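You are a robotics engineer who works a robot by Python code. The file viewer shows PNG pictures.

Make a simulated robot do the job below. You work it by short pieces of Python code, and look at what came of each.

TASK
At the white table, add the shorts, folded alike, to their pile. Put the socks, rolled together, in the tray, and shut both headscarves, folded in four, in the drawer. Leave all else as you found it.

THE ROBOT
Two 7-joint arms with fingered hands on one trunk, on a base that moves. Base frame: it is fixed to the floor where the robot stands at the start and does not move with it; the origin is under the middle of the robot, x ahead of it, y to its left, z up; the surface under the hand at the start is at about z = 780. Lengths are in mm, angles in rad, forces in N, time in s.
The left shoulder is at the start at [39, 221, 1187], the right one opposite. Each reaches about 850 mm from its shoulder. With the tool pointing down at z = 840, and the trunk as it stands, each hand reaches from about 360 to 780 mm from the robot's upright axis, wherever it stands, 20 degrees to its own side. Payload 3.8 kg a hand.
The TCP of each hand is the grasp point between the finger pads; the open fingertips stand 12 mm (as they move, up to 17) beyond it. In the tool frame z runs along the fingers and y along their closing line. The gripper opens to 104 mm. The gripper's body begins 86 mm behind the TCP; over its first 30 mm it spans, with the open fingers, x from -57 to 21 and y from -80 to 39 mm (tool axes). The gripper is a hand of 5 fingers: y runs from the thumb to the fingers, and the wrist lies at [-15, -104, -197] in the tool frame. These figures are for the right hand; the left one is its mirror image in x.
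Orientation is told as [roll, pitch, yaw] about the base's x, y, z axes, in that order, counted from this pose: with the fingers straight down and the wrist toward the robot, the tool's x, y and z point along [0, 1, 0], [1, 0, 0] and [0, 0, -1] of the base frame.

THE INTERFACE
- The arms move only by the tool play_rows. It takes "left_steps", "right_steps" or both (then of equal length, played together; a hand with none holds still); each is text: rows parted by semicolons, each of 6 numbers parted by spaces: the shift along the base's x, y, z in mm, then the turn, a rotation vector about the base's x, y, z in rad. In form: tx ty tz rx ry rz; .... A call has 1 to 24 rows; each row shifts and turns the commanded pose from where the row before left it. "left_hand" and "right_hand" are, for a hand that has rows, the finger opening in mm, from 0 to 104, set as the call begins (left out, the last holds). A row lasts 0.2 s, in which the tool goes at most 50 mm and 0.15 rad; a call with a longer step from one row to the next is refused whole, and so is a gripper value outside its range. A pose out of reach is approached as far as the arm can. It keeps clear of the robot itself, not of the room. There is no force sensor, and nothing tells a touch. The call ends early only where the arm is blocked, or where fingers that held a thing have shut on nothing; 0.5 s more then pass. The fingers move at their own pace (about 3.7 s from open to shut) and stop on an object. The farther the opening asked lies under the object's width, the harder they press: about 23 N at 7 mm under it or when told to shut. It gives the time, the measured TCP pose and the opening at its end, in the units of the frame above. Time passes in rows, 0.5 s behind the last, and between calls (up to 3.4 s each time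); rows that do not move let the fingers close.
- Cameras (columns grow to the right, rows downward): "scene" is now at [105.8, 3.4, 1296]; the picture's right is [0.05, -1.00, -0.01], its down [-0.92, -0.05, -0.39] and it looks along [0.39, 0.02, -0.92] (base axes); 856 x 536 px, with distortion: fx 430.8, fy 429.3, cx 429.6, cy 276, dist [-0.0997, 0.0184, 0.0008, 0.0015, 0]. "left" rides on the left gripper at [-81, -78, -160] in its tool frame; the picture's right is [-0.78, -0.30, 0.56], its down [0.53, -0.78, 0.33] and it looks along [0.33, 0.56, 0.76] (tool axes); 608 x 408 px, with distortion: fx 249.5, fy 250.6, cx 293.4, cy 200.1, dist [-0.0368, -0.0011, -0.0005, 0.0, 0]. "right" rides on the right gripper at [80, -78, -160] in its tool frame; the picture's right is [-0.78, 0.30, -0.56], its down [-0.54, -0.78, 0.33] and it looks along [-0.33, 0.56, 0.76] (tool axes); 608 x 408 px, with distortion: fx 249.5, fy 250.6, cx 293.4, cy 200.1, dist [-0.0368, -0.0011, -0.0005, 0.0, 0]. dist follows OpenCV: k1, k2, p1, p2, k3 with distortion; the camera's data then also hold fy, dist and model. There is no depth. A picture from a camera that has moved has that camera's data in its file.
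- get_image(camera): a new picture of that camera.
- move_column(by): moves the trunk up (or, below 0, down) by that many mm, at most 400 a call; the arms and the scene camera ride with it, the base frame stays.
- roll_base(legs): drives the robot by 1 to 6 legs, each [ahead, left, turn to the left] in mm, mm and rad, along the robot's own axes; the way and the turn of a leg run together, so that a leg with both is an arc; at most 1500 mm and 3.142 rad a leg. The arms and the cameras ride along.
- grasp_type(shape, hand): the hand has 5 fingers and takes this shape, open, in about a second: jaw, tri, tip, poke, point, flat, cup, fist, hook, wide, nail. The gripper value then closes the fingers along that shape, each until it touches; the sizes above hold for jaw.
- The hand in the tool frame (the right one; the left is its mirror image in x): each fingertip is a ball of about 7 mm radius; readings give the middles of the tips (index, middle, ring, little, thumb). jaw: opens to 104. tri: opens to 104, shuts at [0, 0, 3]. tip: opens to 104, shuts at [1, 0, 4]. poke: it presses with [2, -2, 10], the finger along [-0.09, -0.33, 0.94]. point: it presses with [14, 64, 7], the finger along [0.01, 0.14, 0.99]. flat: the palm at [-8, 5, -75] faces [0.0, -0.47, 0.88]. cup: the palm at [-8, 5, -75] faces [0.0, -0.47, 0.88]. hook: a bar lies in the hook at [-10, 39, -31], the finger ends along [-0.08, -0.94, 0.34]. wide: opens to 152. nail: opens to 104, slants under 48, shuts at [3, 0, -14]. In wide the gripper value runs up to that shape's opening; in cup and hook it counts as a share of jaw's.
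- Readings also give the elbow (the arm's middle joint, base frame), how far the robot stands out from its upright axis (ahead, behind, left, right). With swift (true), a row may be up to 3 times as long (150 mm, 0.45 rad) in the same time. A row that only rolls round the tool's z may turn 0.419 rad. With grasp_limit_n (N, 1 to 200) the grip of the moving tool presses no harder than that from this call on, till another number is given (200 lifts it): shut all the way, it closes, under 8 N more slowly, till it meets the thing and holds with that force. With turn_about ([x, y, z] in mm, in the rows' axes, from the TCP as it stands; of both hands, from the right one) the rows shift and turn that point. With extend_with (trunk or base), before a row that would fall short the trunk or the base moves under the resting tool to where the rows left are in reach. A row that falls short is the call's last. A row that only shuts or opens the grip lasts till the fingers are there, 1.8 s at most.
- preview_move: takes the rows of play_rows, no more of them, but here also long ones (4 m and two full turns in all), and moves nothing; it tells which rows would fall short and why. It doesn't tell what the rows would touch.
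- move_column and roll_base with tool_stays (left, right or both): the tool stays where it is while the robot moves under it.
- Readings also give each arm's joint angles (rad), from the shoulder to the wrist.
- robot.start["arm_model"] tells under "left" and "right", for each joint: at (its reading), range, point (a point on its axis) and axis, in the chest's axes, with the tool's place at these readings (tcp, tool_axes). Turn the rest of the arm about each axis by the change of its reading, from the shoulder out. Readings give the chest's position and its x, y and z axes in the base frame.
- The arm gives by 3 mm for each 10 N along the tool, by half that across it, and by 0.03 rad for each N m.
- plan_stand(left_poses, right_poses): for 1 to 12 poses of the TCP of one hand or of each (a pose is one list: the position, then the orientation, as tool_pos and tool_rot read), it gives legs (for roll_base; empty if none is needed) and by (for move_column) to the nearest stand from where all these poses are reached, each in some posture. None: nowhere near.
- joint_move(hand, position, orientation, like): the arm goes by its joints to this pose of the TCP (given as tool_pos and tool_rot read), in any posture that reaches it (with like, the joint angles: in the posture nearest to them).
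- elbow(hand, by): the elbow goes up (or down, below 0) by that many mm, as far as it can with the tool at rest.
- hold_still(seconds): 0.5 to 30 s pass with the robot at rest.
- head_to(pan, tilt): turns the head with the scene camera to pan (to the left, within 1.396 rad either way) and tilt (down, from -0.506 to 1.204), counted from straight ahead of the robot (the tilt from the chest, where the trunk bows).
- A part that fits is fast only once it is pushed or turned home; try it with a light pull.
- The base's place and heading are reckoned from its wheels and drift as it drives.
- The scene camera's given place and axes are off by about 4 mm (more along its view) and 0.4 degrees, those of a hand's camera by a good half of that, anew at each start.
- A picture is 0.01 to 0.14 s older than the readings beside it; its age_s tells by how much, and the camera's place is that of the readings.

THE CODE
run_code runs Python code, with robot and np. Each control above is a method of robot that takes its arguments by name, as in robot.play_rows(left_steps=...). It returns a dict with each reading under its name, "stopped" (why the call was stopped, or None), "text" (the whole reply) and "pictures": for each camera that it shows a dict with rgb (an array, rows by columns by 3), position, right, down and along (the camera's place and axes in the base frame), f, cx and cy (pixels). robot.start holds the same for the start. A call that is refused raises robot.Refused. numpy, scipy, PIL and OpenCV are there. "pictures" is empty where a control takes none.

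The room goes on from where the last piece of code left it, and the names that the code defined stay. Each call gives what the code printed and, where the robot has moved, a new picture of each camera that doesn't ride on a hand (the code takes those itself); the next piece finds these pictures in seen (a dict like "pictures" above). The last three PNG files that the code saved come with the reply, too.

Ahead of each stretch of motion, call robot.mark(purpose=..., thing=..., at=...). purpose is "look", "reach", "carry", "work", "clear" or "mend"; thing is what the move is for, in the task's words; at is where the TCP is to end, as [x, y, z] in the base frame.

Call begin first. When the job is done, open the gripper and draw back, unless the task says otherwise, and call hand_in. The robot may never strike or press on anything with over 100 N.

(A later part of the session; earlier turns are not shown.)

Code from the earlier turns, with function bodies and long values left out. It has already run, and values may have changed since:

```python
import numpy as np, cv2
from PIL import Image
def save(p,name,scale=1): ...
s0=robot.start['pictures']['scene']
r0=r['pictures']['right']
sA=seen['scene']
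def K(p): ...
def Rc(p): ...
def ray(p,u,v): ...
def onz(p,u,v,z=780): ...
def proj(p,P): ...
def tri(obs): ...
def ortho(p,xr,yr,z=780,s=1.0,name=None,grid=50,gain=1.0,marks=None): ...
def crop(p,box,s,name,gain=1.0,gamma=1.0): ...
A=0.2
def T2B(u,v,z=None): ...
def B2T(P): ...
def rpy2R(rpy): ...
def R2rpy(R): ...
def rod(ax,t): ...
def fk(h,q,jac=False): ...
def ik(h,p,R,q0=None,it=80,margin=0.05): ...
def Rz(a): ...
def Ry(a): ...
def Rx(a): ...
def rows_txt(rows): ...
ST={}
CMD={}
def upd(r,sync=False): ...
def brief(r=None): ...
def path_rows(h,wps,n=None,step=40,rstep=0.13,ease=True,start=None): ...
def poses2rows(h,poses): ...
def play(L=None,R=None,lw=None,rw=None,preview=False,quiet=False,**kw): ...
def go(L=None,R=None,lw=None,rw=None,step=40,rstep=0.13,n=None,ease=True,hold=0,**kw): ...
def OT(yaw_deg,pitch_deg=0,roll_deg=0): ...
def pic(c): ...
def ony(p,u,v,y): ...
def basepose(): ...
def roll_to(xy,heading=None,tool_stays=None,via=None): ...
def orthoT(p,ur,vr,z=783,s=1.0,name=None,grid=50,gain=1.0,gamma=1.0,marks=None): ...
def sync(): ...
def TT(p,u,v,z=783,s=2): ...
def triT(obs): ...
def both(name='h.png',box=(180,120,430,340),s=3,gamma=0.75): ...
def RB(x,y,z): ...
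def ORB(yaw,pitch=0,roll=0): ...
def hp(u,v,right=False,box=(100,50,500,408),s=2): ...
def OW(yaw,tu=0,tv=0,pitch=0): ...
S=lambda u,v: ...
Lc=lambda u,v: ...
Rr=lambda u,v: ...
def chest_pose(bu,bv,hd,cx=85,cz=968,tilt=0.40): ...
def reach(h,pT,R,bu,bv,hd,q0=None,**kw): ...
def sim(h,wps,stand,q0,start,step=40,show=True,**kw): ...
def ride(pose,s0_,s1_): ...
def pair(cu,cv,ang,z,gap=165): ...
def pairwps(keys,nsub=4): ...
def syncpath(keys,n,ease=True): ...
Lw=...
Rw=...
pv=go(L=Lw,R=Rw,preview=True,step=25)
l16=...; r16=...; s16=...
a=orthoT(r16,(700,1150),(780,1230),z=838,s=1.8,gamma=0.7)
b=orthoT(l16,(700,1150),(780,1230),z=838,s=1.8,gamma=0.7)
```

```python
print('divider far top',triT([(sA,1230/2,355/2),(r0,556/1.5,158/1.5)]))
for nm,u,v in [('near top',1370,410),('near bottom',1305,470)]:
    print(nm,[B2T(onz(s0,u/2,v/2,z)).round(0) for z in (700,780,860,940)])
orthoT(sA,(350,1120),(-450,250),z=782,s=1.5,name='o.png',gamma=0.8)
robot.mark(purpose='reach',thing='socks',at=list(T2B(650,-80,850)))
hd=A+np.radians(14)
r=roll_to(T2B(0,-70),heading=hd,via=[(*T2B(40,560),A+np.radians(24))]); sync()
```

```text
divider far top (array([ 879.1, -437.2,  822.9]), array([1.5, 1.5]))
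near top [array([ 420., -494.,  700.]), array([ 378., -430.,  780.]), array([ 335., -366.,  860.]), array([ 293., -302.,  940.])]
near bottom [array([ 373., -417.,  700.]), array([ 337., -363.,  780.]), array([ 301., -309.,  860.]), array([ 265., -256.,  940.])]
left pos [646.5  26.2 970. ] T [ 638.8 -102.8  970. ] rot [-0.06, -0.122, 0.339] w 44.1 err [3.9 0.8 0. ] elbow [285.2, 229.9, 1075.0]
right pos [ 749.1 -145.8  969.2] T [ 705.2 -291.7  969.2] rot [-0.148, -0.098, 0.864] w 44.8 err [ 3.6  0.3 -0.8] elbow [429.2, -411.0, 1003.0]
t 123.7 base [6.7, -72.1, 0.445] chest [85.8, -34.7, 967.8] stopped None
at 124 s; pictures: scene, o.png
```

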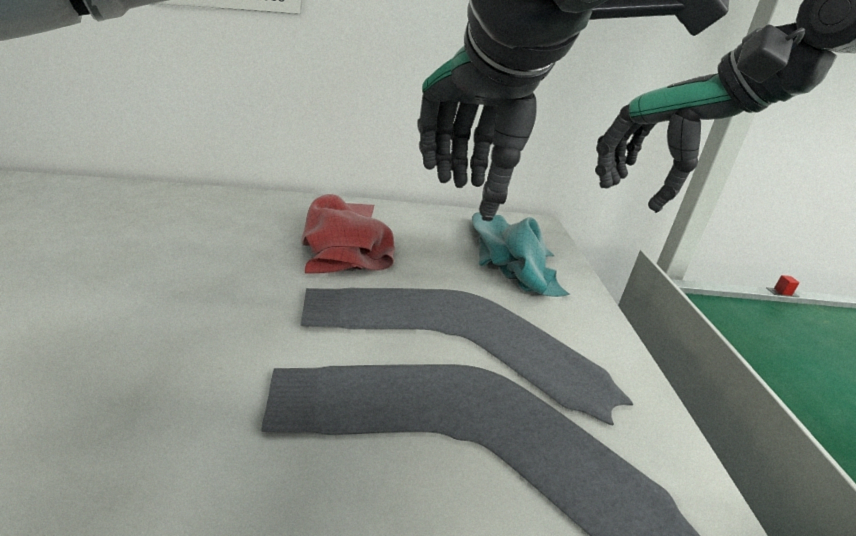

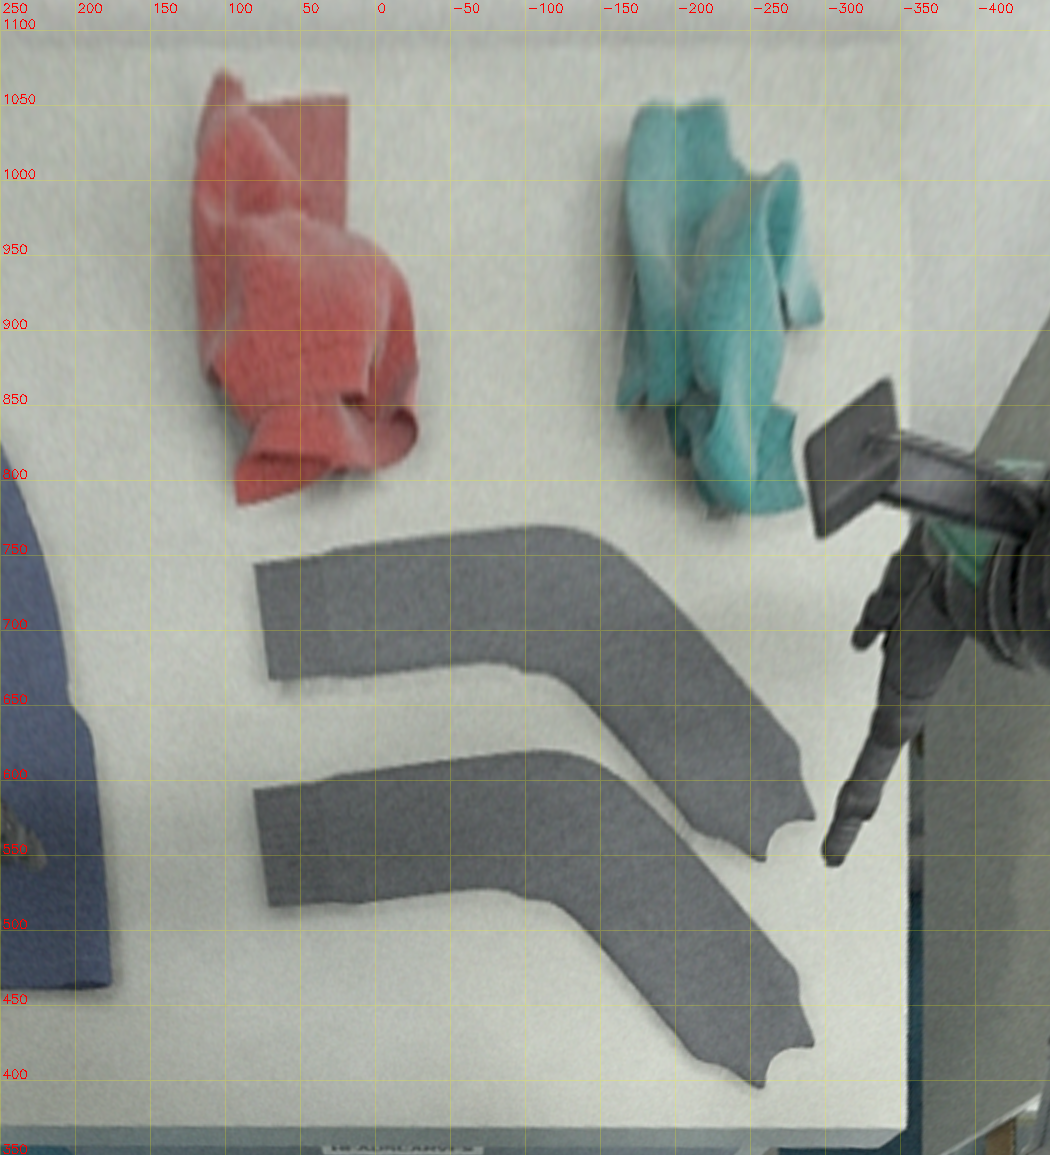

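```python
r=robot.move_column(by=200,tool_stays='both'); upd(r); brief(r); print(ST['chest axes'])
Lw=[(T2B(678,42,900),OT(3)),(T2B(678,42,840),None)]
Rw=[(T2B(560,-250,900),OT(5)),(T2B(560,-250,840),None)]
pv=go(L=Lw,R=Rw,preview=True)
if 'every row' in pv['text']:
    r=go(L=Lw,R=Rw,lw=44,rw=42)
    r=robot.head_to(pan=-0.25,tilt=0.85); upd(r)
    s17=pic('scene'); l17,r17=both(box=(100,20,560,408),s=2)
    a=orthoT(l17,(450,800),(-200,150),z=782,s=2.2,gamma=0.8,grid=25); b=orthoT(r17,(380,730),(-370,-20),z=782,s=2.2,gamma=0.8,grid=25)
    Image.fromarray(np.hstack([a,b])).save('o.png')
```

```text
left pos [646.3  26.1 969.5] T [ 638.6 -102.8  969.5] rot [-0.058, -0.124, 0.341] w 44.1 err [-0.2 -0.1 -0.5] elbow [240.0, 179.9, 1202.1]
right pos [ 749.2 -146.3  967.9] T [ 705.2 -292.2  967.9] rot [-0.148, -0.098, 0.864] w 44.8 err [ 0.1 -0.5 -1.3] elbow [385.9, -412.9, 1192.8]
t 127.3 base [6.7, -72.2, 0.445] chest [9.7, -71.2, 1189.3] stopped None
[[0.8981, 0.4279, -0.102], [-0.4301, 0.9028, 0.0002], [0.0922, 0.0437, 0.9948]]
every row is in reach
left pos [656.  176.5 840.6] T [678.   42.7 840.6] rot [0.002, -0.005, 0.251] w 44.1 err [-0.1  0.6  0.6] elbow [230.0, 186.0, 1114.9]
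right pos [ 597.6 -134.5  840.4] T [ 559.  -250.5  840.4] rot [-0.002, 0.002, 0.286] w 42.7 err [-0.9 -0.7  0.4] elbow [360.9, -444.9, 1169.0]
t 130.0 base [6.6, -72.2, 0.445] chest [8.3, -71.6, 1191.4] stopped None
at 131 s; pictures: scene, h.png, o.png
```

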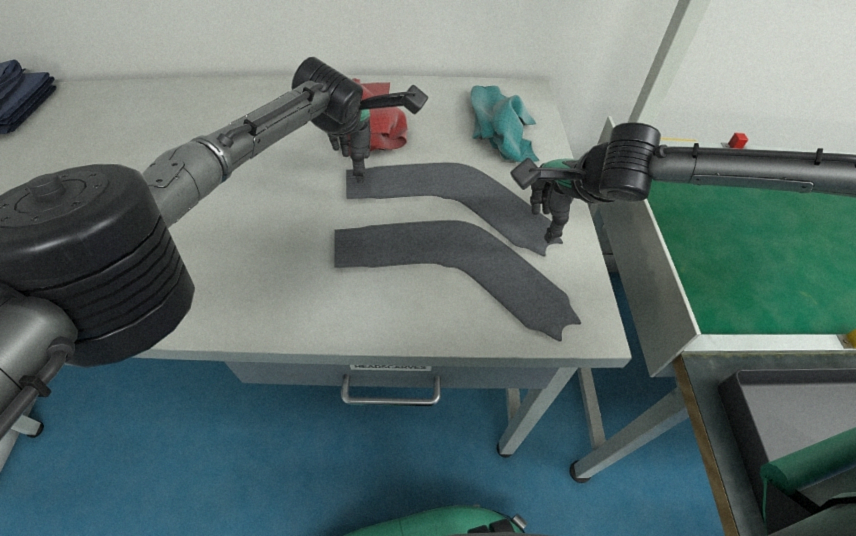

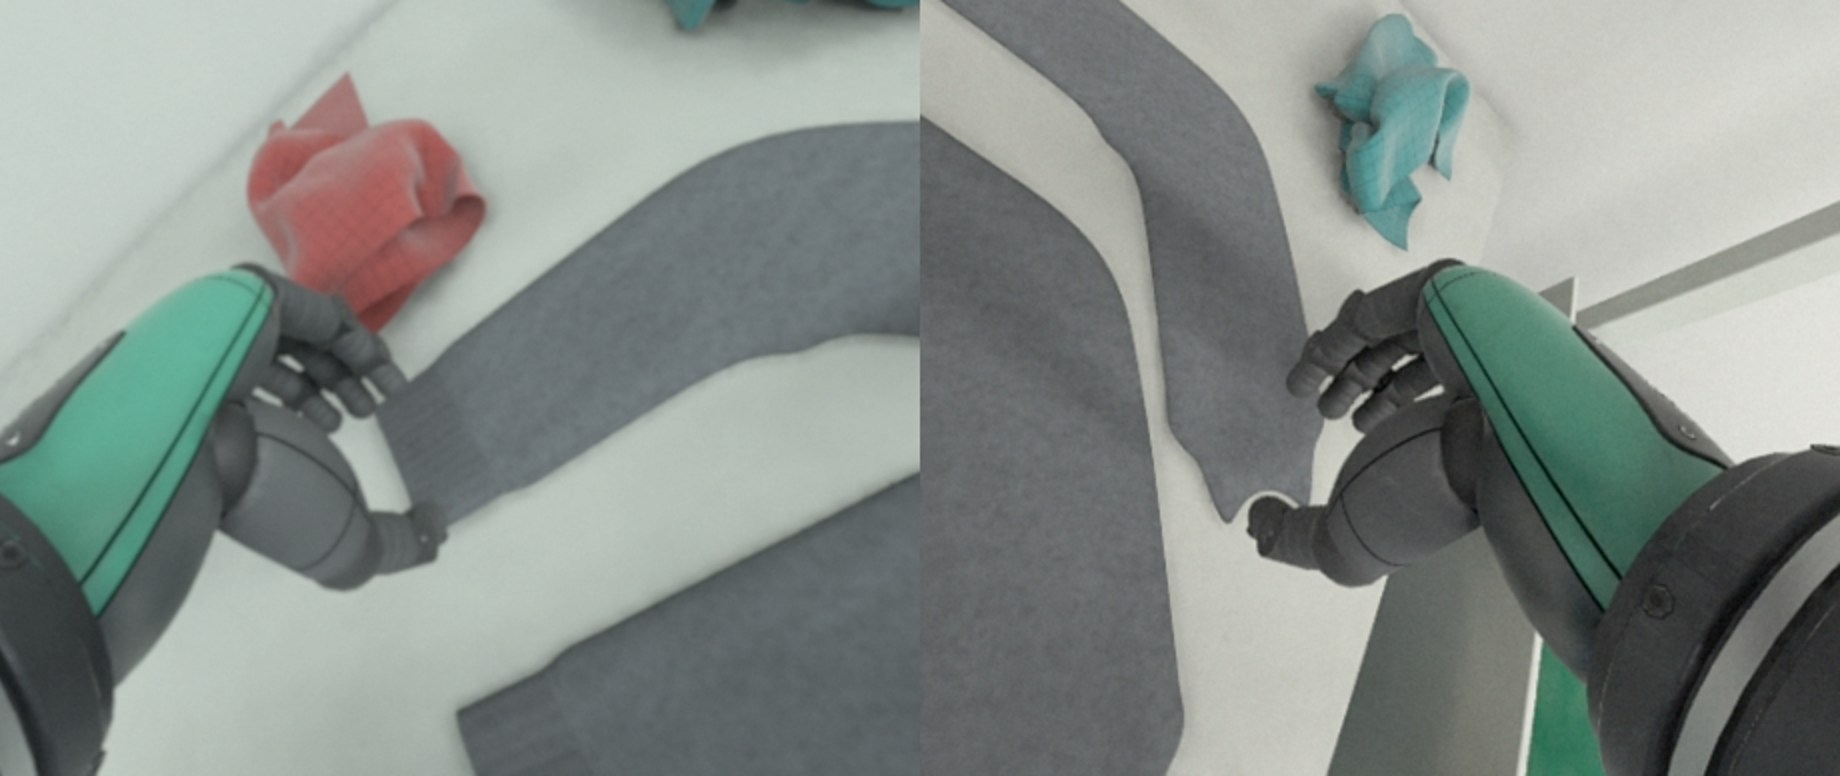

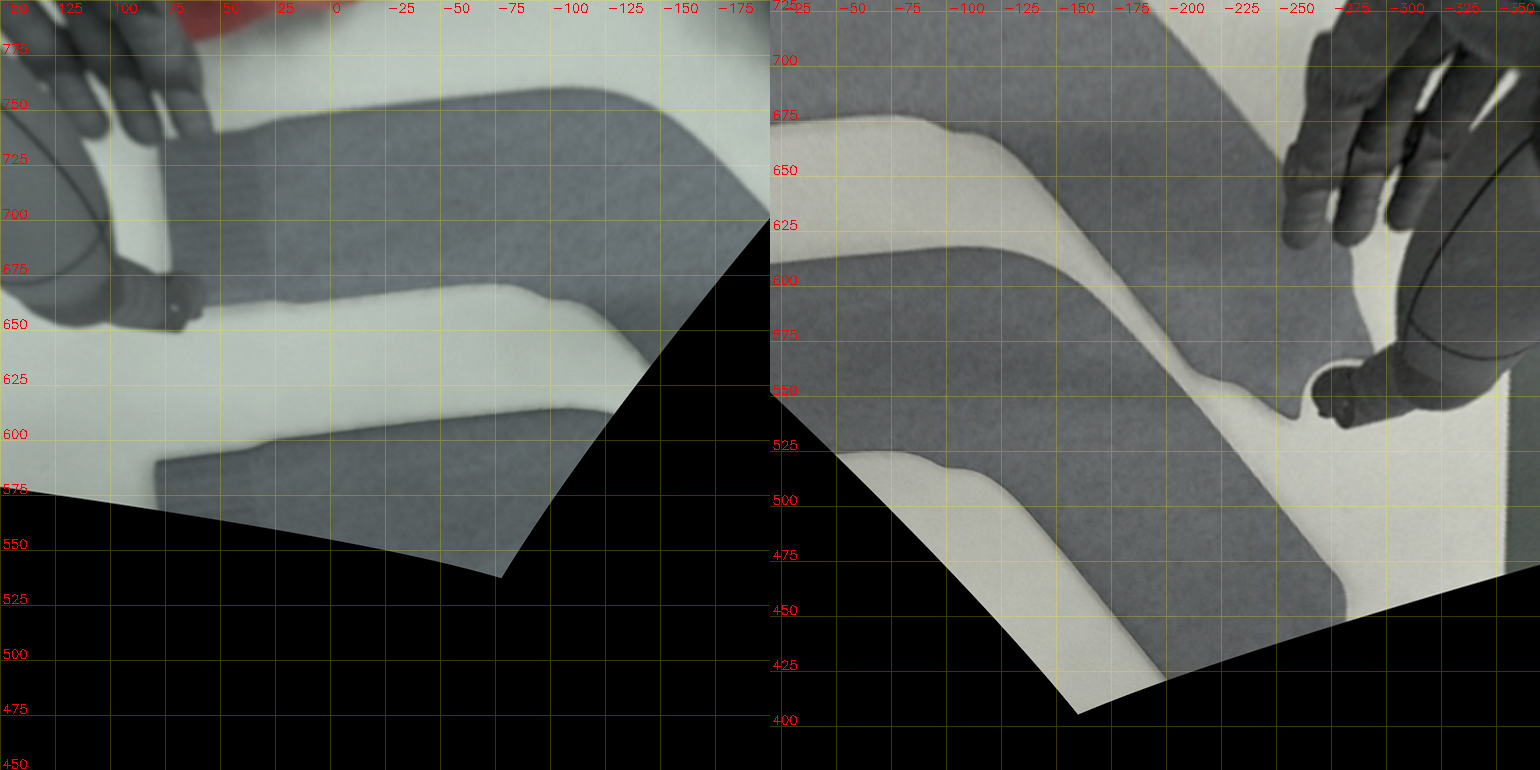

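```python
r=go(L=[(T2B(675,44,815),None),(T2B(675,44,789),None)],R=[(T2B(560,-246,815),None),(T2B(560,-246,790.5),None)],step=18)
if not r['stopped']:
    r=go(L=[(CMD['left'][0],None)],R=[(CMD['right'][0],None)],lw=0,rw=0,n=1,hold=7)
    print(ST['left_fingertips'],ST['right_fingertips'])
    l,r_=both('h0.png')
    robot.mark(purpose='carry',thing='socks',at=list(T2B(490,-100,800)))
    r=go(L=[(T2B(678,43,815),None),(T2B(690,47,860),None)],R=[(T2B(564,-245,815),None),(T2B(577,-240,860),None)],step=20)
    l,r_=both(box=(100,20,560,408),s=2)
```

```text
left pos [651.  177.2 811.5] T [673.2  44.3 811.5] rot [0.0, -0.005, 0.251] w 44.1 err [-1.8 -0.  22.5] elbow [230.1, 152.1, 1103.0]
right pos [ 596.8 -130.   798.6] T [ 559.1 -246.   798.6] rot [-0.002, 0.002, 0.286] w 42.7 err [-0.9 -0.2  8.1] elbow [370.9, -430.8, 1156.0]
t 132.5 base [6.6, -72.2, 0.445] chest [8.3, -71.4, 1191.6] stopped None
left pos [651.1 177.1 811.7] T [673.3  44.2 811.7] rot [0.0, -0.005, 0.251] w 0.0 err [-1.7 -0.1 22.7] elbow [229.8, 152.0, 1104.2]
right pos [ 597.  -130.3  799.1] T [ 559.2 -246.3  799.1] rot [-0.002, 0.002, 0.286] w 0.0 err [-0.7 -0.5  8.6] elbow [370.9, -430.8, 1156.0]
t 136.2 base [6.6, -72.2, 0.445] chest [8.3, -71.7, 1191.6] stopped None
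[[-7.0, 4.6, 3.7], [10.0, 1.8, 3.6], [27.0, 4.6, 0.1], [42.2, 5.1, -11.6], [0.3, -5.7, 2.4]] [[5.1, 6.6, 3.9], [-11.2, 2.1, 3.7], [-27.0, 3.5, -0.2], [-41.8, 6.5, -12.7], [0.0, -3.1, 3.5]]
left pos [665.6 183.1 883. ] T [688.7  47.2 883. ] rot [-0.001, -0.002, 0.251] w 0.0 err [-1.3 -0.  23. ] elbow [235.8, 186.2, 1135.0]
right pos [ 612.4 -119.9  868.2] T [ 576.4 -239.2  868.2] rot [-0.002, 0.002, 0.286] w 0.0 err [-0.8  0.7  8.2] elbow [369.0, -436.9, 1175.0]
t 138.5 base [6.6, -72.2, 0.445] chest [8.8, -71.4, 1190.2] stopped None
at 139 s; pictures: scene, h0.png, h.png
```

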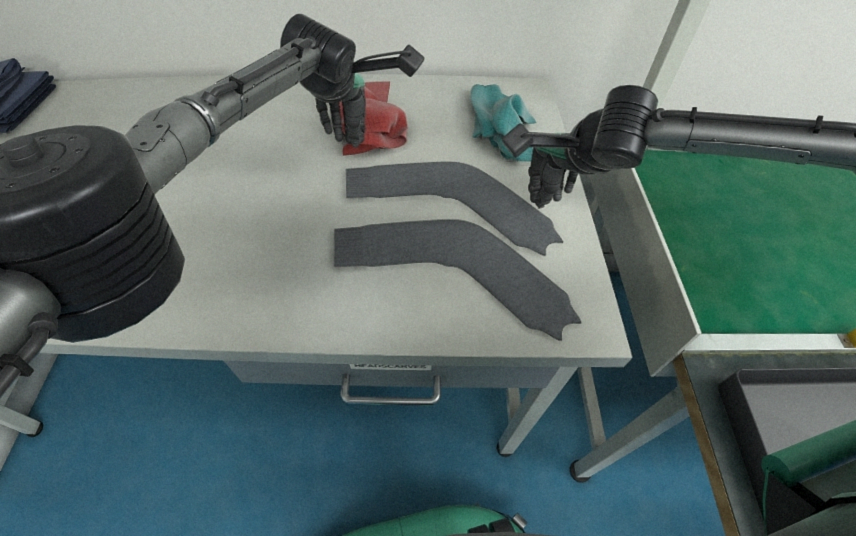

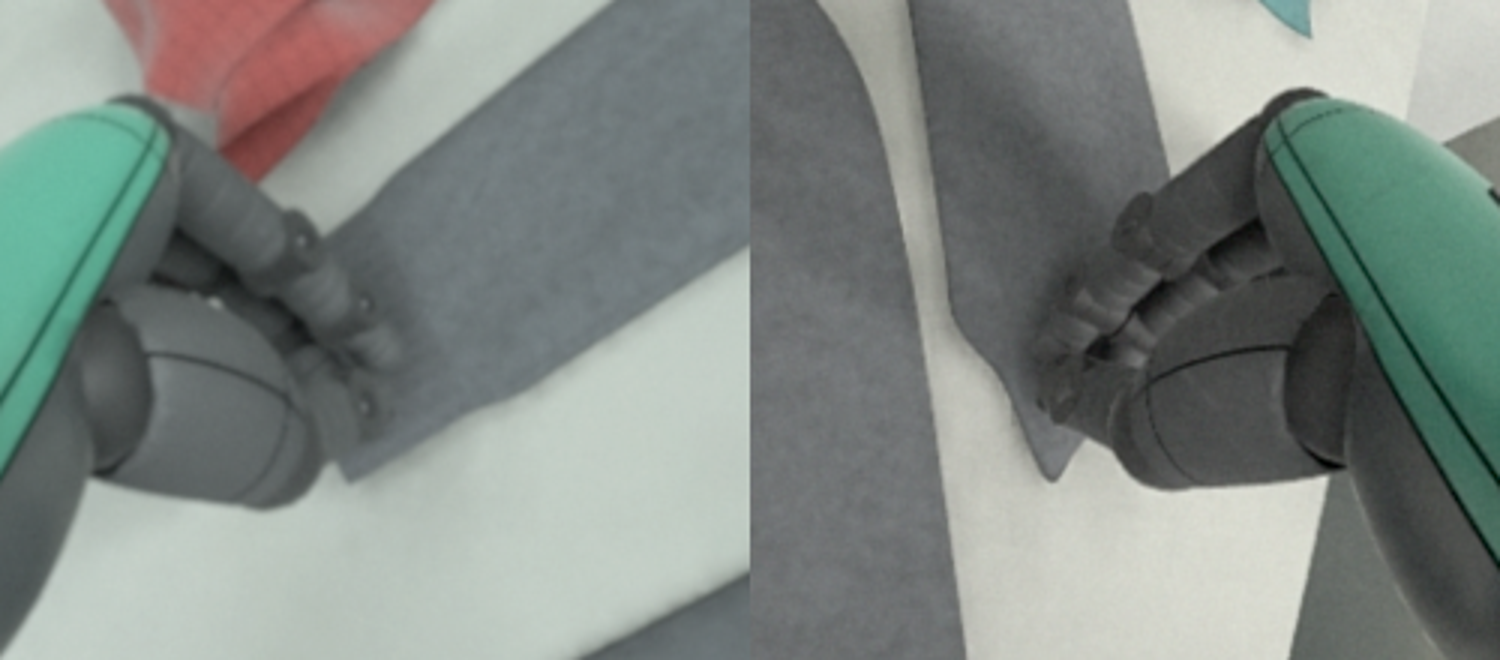

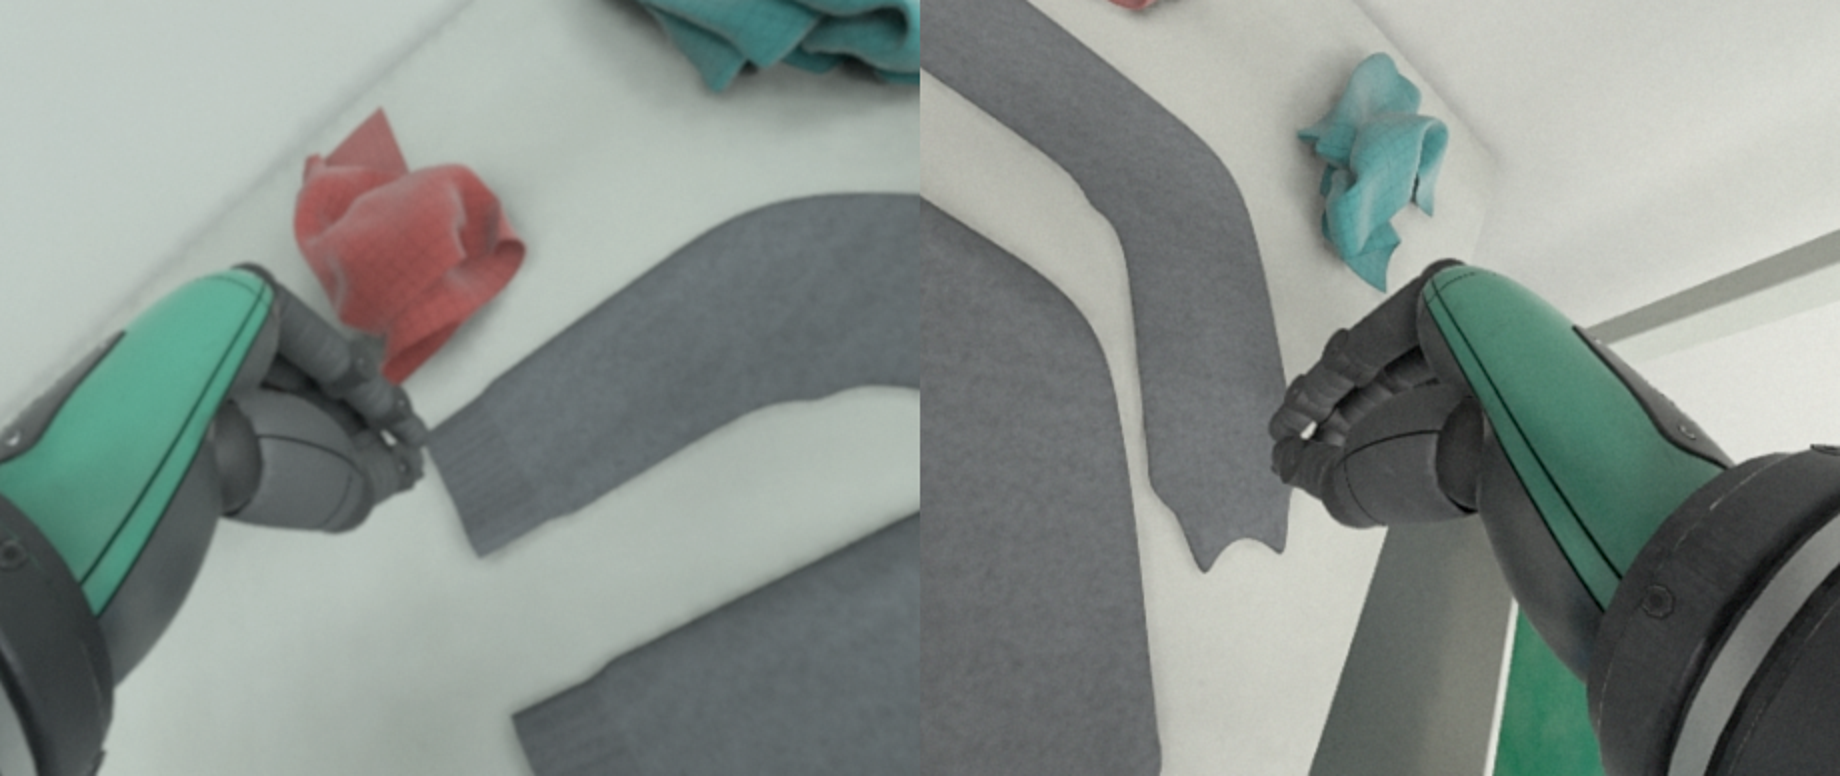

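```python
sync()
go(L=[(T2B(675,44,840),None),(T2B(675,44,789),None)],R=[(T2B(560,-246,840),None),(T2B(560,-246,790.5),None)],step=18,preview=True)
print(r['text'])
```

```text
left hand would fall short: row 6 (row 6: the arm is stretched; short by 16.0 mm and 0.0 rad; the last pose is in reach with the trunk moved by -100.0 mm; with extend_with the robot looks for a place from which the rows are in reach)
time: 138.5
left_tool_pos: [665.6, 183.1, 883.0]
left_tool_rot: [-0.001, -0.002, 0.251]
left_gripper_width: 0.0
left_shape: jaw
left_fingertips: [[-5.3, 3.6, 3.8], [10.0, 1.8, 3.6], [27.0, 4.6, 0.1], [42.2, 5.1, -11.6], [-0.1, -5.1, 3.7]]
left_joint angles: [1.492, -0.199, -1.609, 0.372, 1.196, -0.819, 0.531]
left_elbow: [235.8, 186.2, 1135.0]
right_tool_pos: [612.4, -119.9, 868.2]
right_tool_rot: [-0.002, 0.002, 0.286]
right_gripper_width: 0.0
right_shape: jaw
right_fingertips: [[5.1, 6.6, 3.9], [-11.2, 2.1, 3.7], [-27.0, 3.5, -0.2], [-41.8, 6.5, -12.7], [0.1, -4.5, 1.8]]
right_joint angles: [1.658, 1.213, -1.909, 1.916, 0.81, -0.908, 1.197]
right_elbow: [369.0, -436.9, 1175.0]
left joints allow a turn about the tool's z of: [0.175, -0.175]
right joints allow a turn about the tool's z of: [2.443, -0.524]
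trunk travel left (down, up): [-262.0, 194.0]
robot x, y, heading: [6.6, -72.2, 0.445]
stands out: [750.0, 360.0, 360.0, 560.0]
chest position: [8.8, -71.4, 1190.2]
chest axes: [[0.8982, 0.4279, -0.1008], [-0.4301, 0.9028, 0.0001], [0.091, 0.0433, 0.9949]]
head pan, tilt: [-0.25, 0.848]
at 139 s; pictures: scene
```

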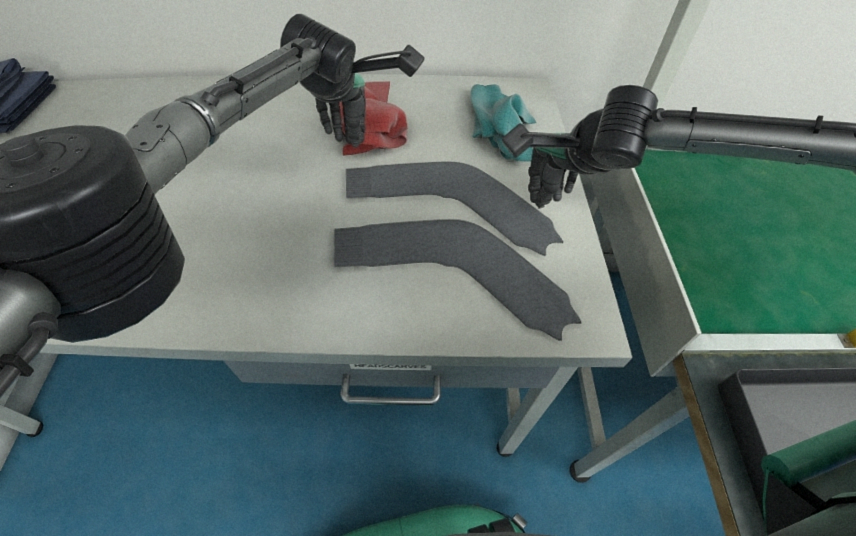

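```python
KNOWN=('time','left_','right_','left joints','right joints','trunk travel','robot x','stands out','chest','head pan')
class Abort(Exception): pass
def play(L=None,R=None,lw=None,rw=None,preview=False,quiet=False,check=True,**kw):
    n=len(L or R); r=None
    for i in range(0,n,24):
        a={}
        if L: a['left_steps']=rows_txt(poses2rows('left',L[i:i+24]))
        if R: a['right_steps']=rows_txt(poses2rows('right',R[i:i+24]))
        if preview or check:
            pv=robot.preview_move(**a); msg='\n'.join(l for l in pv['text'].split('\n') if 'fingertips' not in l)
            if preview: print(msg); return pv
            if 'every row is in reach' not in pv['text']: raise Abort(msg)
        a.update(kw)
        if L and lw is not None: a['left_hand']=lw
        if R and rw is not None: a['right_hand']=rw
        r=robot.play_rows(**a)
        if L: CMD['left']=L[i:i+24][-1]
        if R: CMD['right']=R[i:i+24][-1]
        upd(r)
        odd=[l for l in r['text'].split('\n') if not l.startswith(KNOWN)]
        if r['stopped'] or odd:
            print('!!',r['stopped'],odd); brief(); sync(); raise Abort('stopped')
    if not quiet: brief(r)
    return r
robot.mark(purpose='mend',thing='socks',at=list(T2B(675,44,789)))
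r=roll_to(T2B(28,-75),heading=A,tool_stays='both'); sync()
r=go(L=[(T2B(675,44,840),OT(3)),(T2B(675,44,815),None)],R=[(T2B(560,-246,840),OT(5)),(T2B(560,-246,815),None)],lw=44,rw=42,step=12)
print(ST['left_joint angles'],ST['right_joint angles'])
l17,r17=both(box=(100,20,560,408),s=2)
a=orthoT(l17,(450,800),(-200,150),z=782,s=2.2,gamma=0.8,grid=25); b=orthoT(r17,(380,730),(-370,-20),z=782,s=2.2,gamma=0.8,grid=25)
Image.fromarray(np.hstack([a,b])).save('o.png')
```

```text
left pos [666.8 180.6 882.4] T [689.4  44.5 882.4] rot [0.002, -0.005, 0.25] w 0.0 err [ 1.2 -2.5 -0.6] elbow [278.9, 324.0, 1150.1]
right pos [ 612.1 -123.   868.3] T [ 575.5 -242.2  868.3] rot [0.0, 0.003, 0.281] w 0.0 err [-0.3 -3.1  0.1] elbow [368.0, -440.0, 1173.9]
t 141.3 base [44.3, -66.0, 0.192] chest [43.9, -66.5, 1190.5] stopped None
left pos [652.6 176.8 814.8] T [674.7  43.6 814.8] rot [0.003, -0.004, 0.25] w 43.8 err [-0.2 -0.4 -0.2] elbow [276.0, 319.1, 1116.9]
right pos [ 597.4 -129.9  815. ] T [ 559.7 -246.   815. ] rot [-0.002, 0.003, 0.29] w 39.9 err [-0.3 -0.1  0. ] elbow [365.1, -441.0, 1149.1]
t 143.2 base [44.4, -66.0, 0.192] chest [43.9, -66.6, 1190.5] stopped None
[1.428, 0.492, -1.721, 1.258, 0.815, -0.902, 1.166] [1.536, 0.885, -1.915, 1.826, 0.684, -0.853, 1.279]
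at 143 s; pictures: scene, h.png, o.png
```

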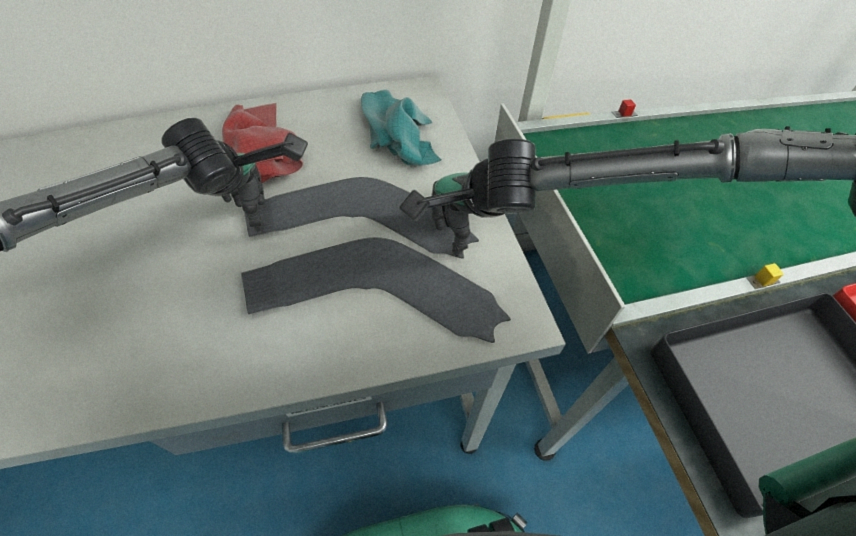

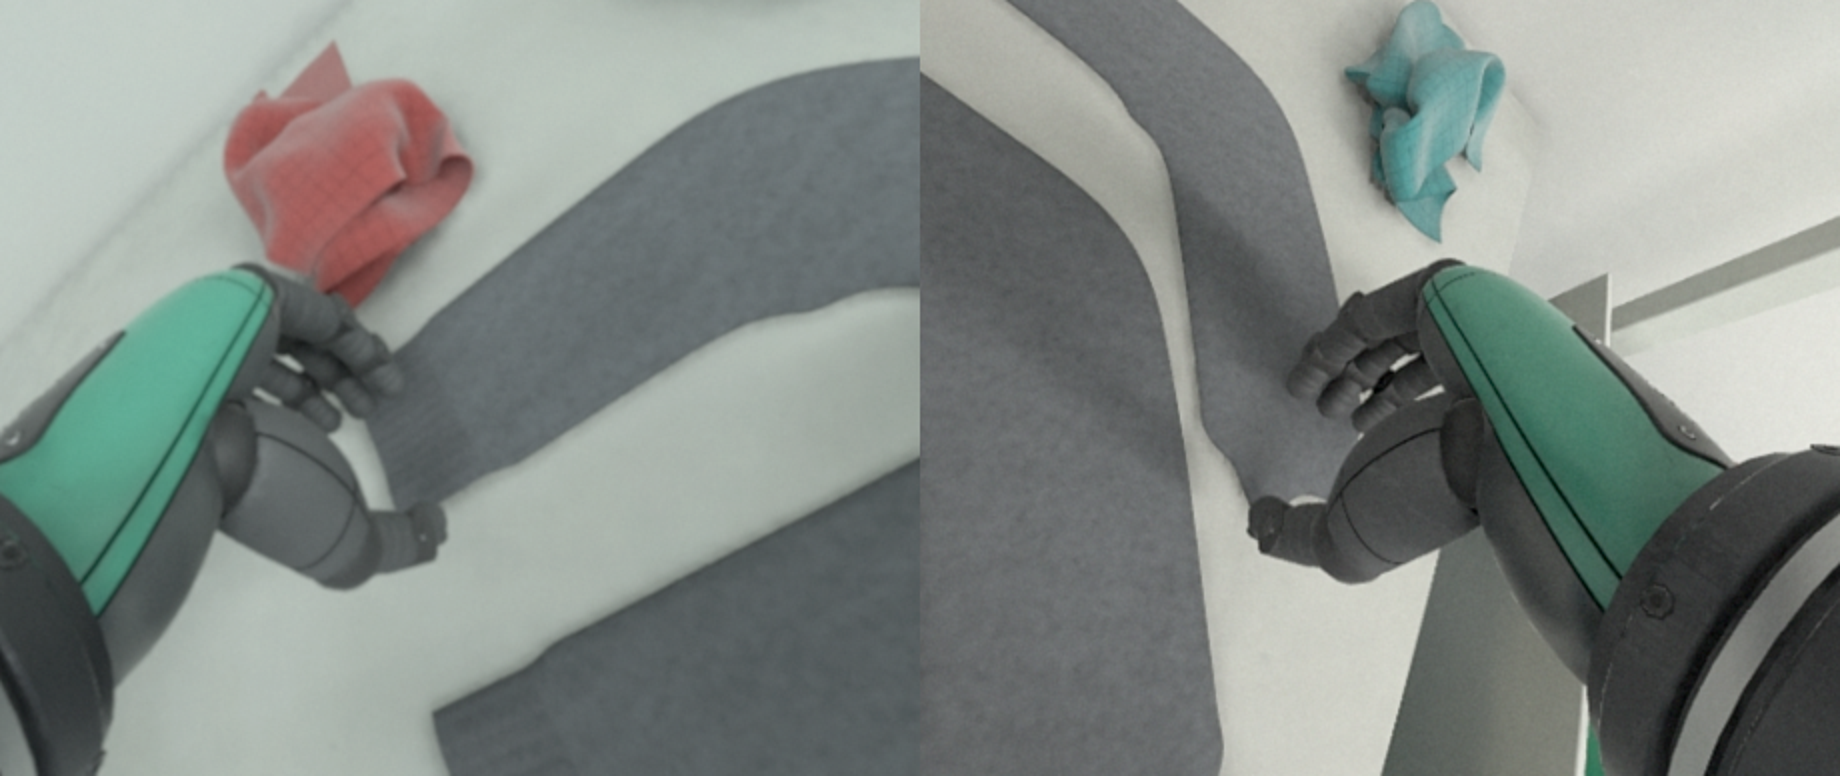

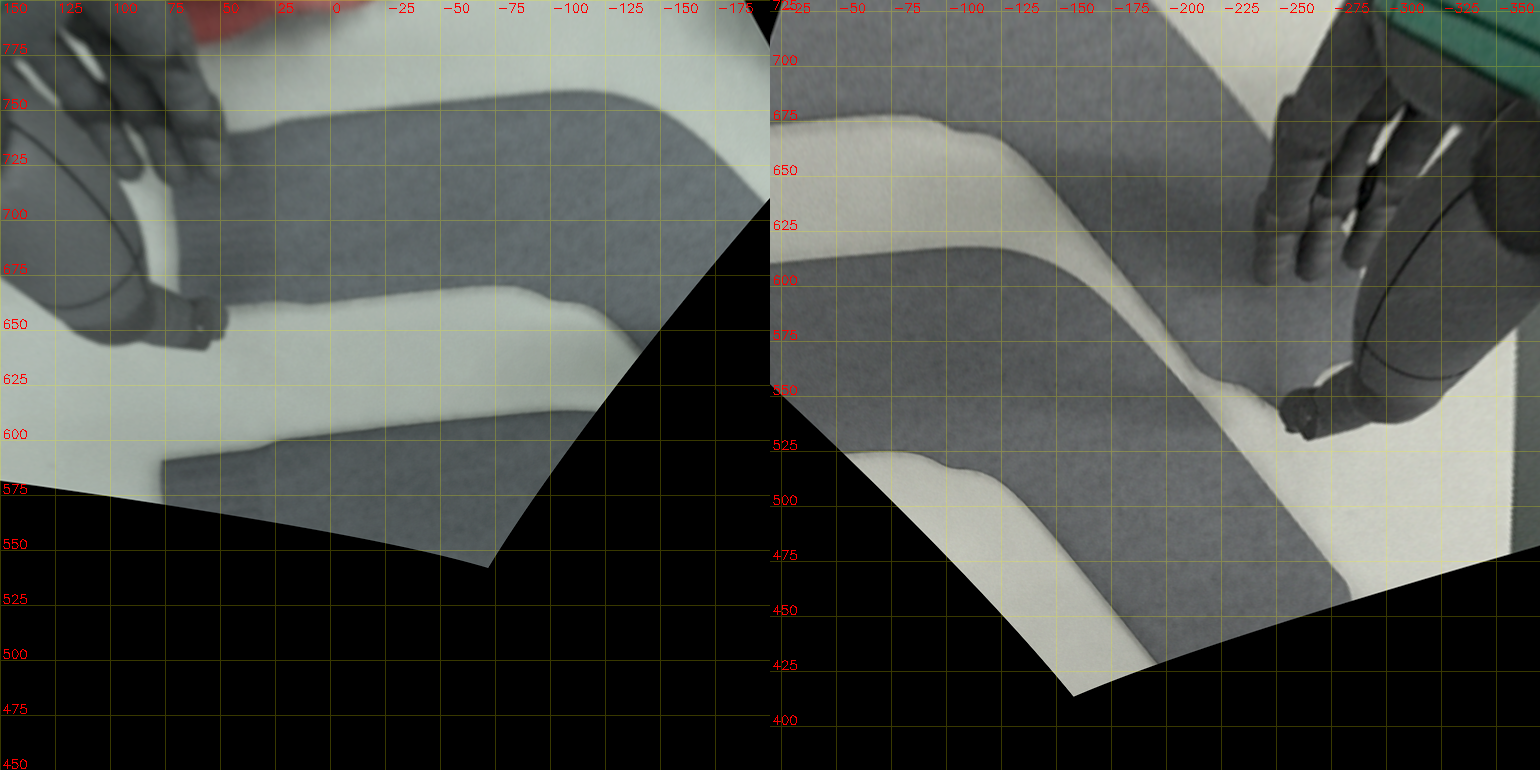

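```python
robot.mark(purpose='reach',thing='socks',at=list(T2B(674,41,789)))
r=go(L=[(T2B(674,41,789),None)],R=[(T2B(558,-247,790),None)],step=10)
r=go(L=[(CMD['left'][0],None)],R=[(CMD['right'][0],None)],lw=0,rw=0,n=1,hold=7)
print(ST['left_fingertips'],ST['right_fingertips'])
l,r_=both('h0.png')
```

```text
left pos [651.5 173.6 789.4] T [673.   40.7 789.4] rot [0.003, -0.005, 0.25] w 43.8 err [-0.9 -0.5  0.4] elbow [279.0, 309.1, 1108.9]
right pos [ 597.5 -130.6  794.8] T [ 559.6 -246.7  794.8] rot [0.0, -0.009, 0.29] w 40.2 err [1.6 0.6 4.8] elbow [367.1, -436.1, 1140.8]
t 144.5 base [44.3, -66.0, 0.192] chest [42.5, -66.9, 1191.5] stopped None
left pos [651.8 173.5 789.7] T [673.3  40.5 789.7] rot [0.003, -0.007, 0.249] w 0.0 err [-0.6 -0.6  0.7] elbow [279.0, 309.1, 1108.9]
right pos [ 597.3 -130.7  795.4] T [ 559.4 -246.8  795.4] rot [0.0, -0.005, 0.288] w 0.0 err [1.4 0.5 5.4] elbow [366.9, -435.8, 1141.8]
t 149.1 base [44.3, -66.0, 0.194] chest [42.4, -67.1, 1191.5] stopped None
[[-6.9, 6.0, 4.8], [12.3, -0.8, 2.9], [27.6, -1.1, 0.8], [42.5, 1.0, -12.2], [-0.5, -8.8, 4.0]] [[7.2, 4.9, 3.6], [-10.1, 4.9, 4.1], [-27.0, -0.8, 1.4], [-42.2, 1.9, -12.4], [0.2, -8.4, 3.0]]
at 149 s; pictures: scene, h0.png
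```

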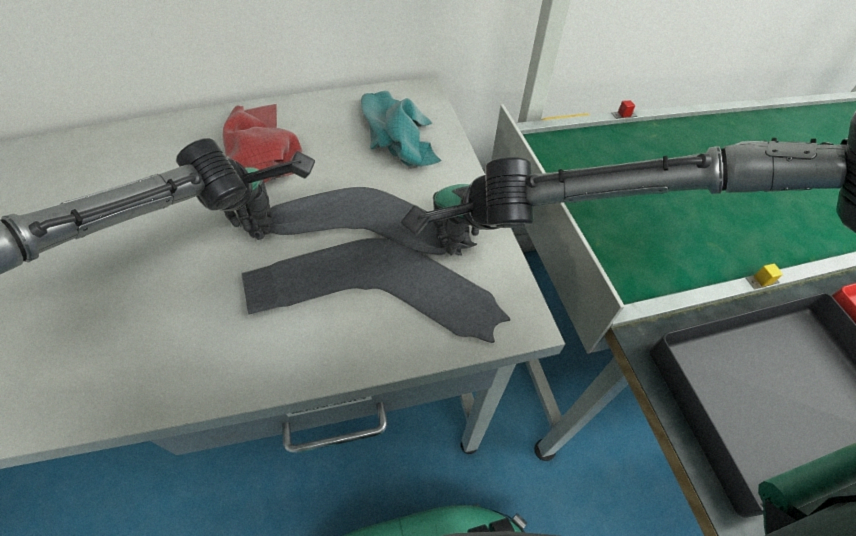

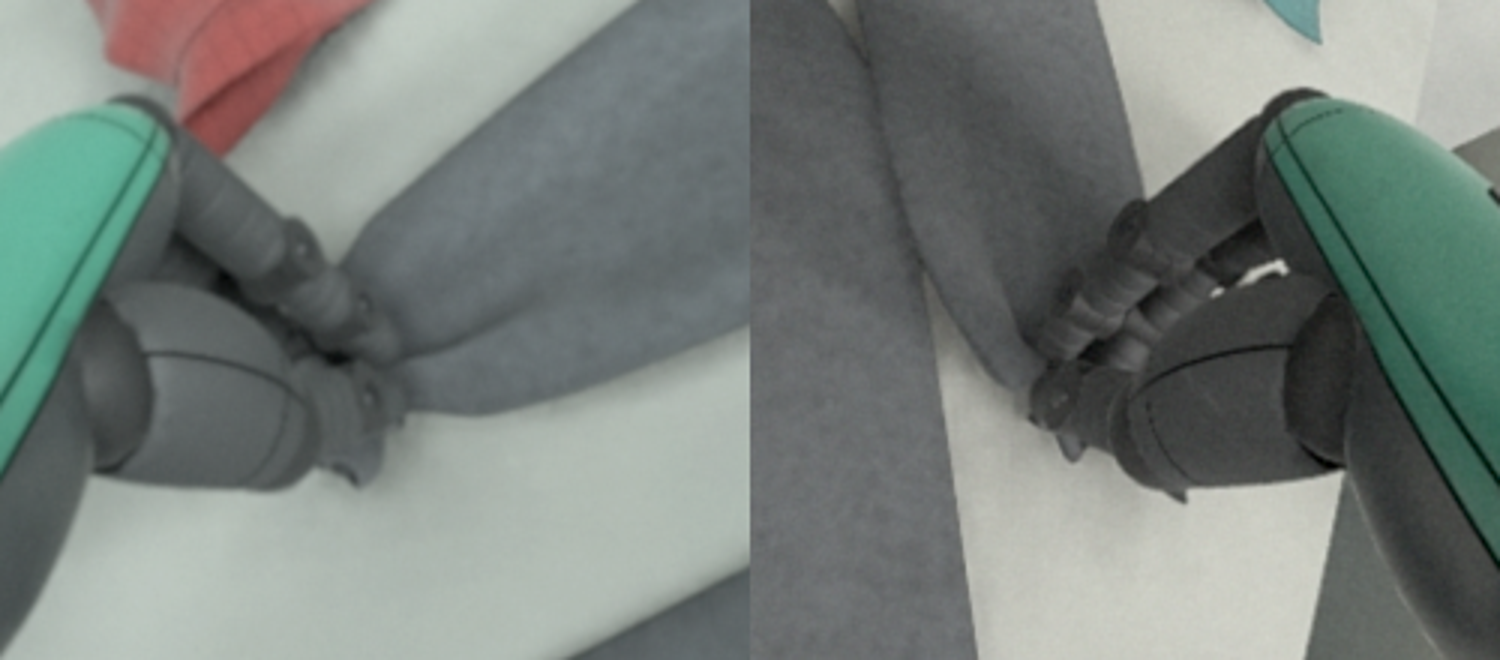

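```python
robot.mark(purpose='carry',thing='socks',at=list(T2B(485,-100,800)))
r=go(L=[(T2B(676,39,830),None),(T2B(665,38,885),None),(T2B(600,38,890),None)],R=[(T2B(562,-246,832),None),(T2B(551,-245,887),None),(T2B(486,-245,892),None)],step=22)
r=robot.head_to(pan=-0.05,tilt=0.9); upd(r)
s18=pic('scene'); l,r_=both(box=(0,0,608,408),s=1)
crop(s18,(250,120,650,380),3.5,'c1.png',gain=1.2,gamma=0.8)
```

```text
left pos [580.4 156.2 888.6] T [599.9  37.8 888.6] rot [0.003, -0.002, 0.25] w 0.0 err [-0.1 -0.2 -1.4] elbow [243.0, 368.1, 1157.0]
right pos [ 524.8 -143.3  891.9] T [ 485.9 -244.7  891.9] rot [0.0, 0.0, 0.288] w 0.0 err [-0.2  0.3 -0.1] elbow [328.0, -488.0, 1177.0]
t 151.8 base [44.3, -66.0, 0.192] chest [44.1, -66.6, 1190.1] stopped None
at 153 s; pictures: scene, h.png, c1.png
```

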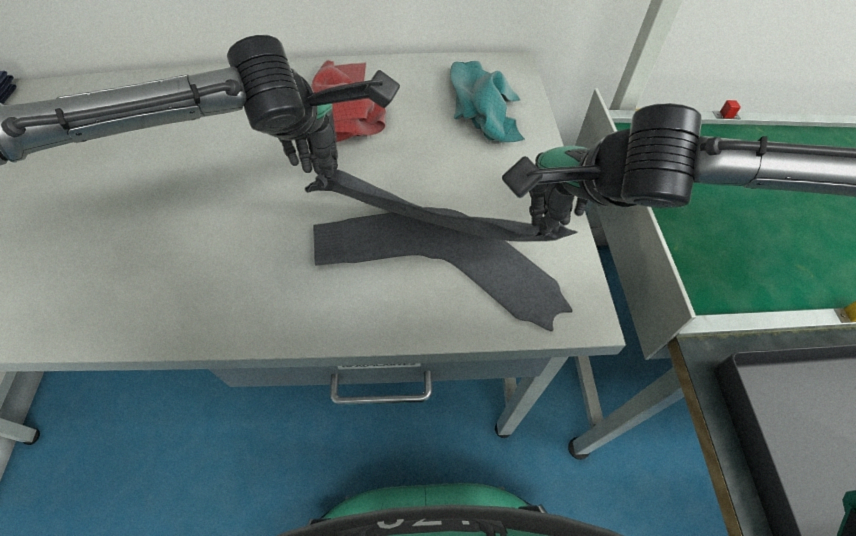

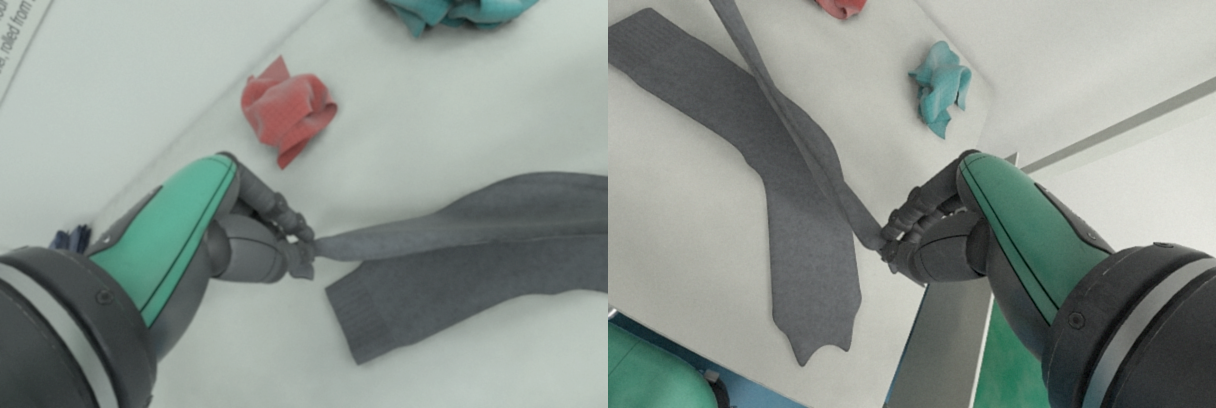

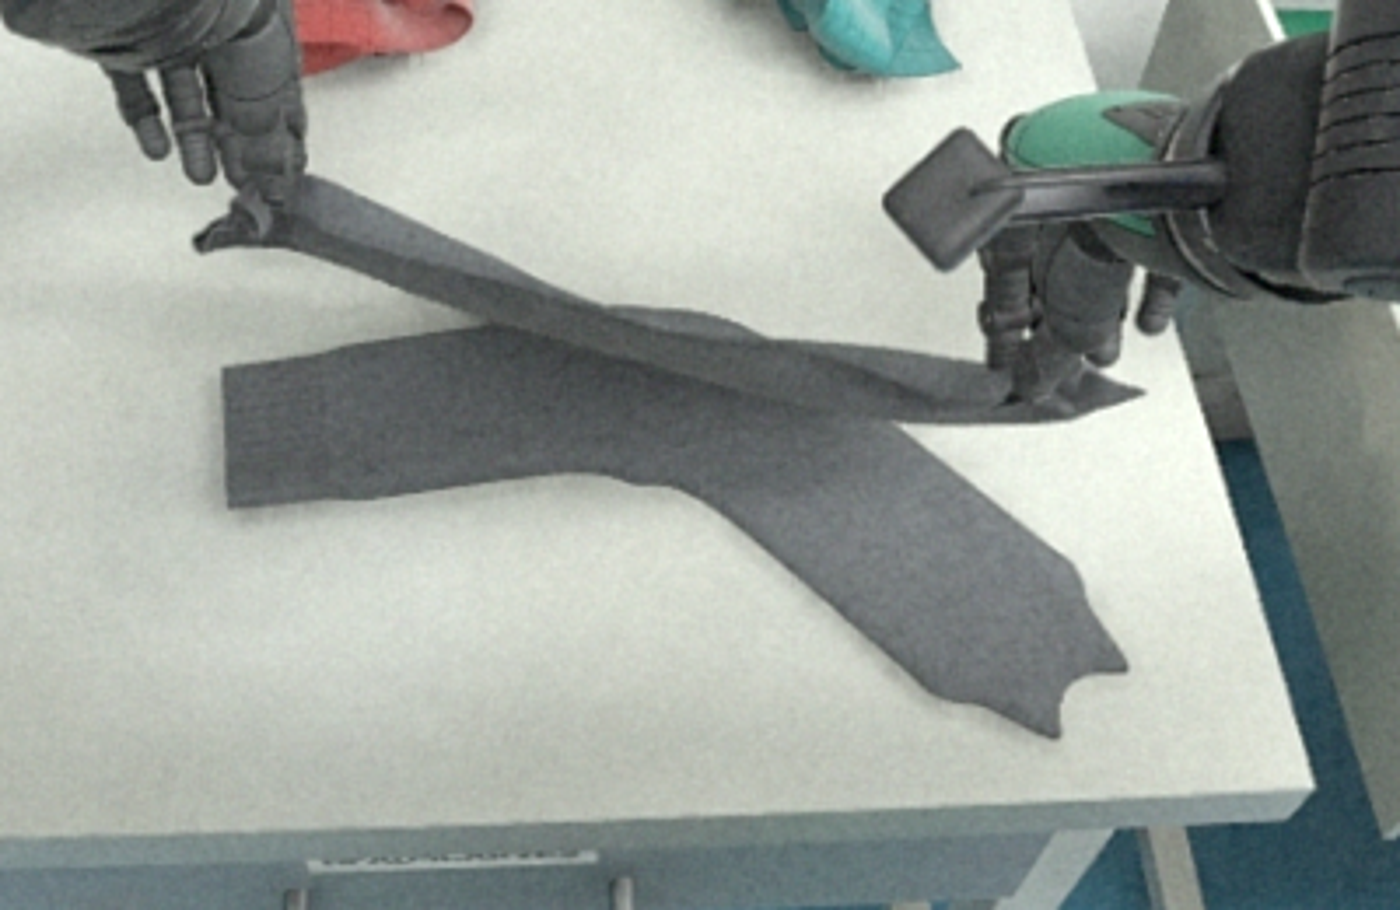

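```python
r=go(L=[(T2B(570,40,860),None),(T2B(550,42,822),None),(T2B(543,42,797),None)],R=[(T2B(454,-247,862),None),(T2B(433,-248,825),None),(T2B(426,-248,801),None)],step=20)
s18=pic('scene'); l,r_=both(box=(0,0,608,408),s=1)
orthoT(s18,(350,700),(-350,150),z=783,s=2.6,gamma=0.8,grid=25,name='o.png')
```

```text
left pos [523.5 148.4 796.5] T [542.5  41.4 796.5] rot [0.005, -0.002, 0.25] w 0.0 err [-0.3 -0.6 -0.5] elbow [226.9, 374.1, 1117.0]
right pos [ 466.4 -157.7  800.9] T [ 425.8 -247.2  800.9] rot [-0.002, 0.0, 0.288] w 0.0 err [-0.4  0.7 -0.1] elbow [318.0, -493.1, 1141.8]
t 154.7 base [44.4, -66.0, 0.192] chest [43.8, -66.6, 1190.6] stopped None
at 155 s; pictures: scene, h.png, o.png
```

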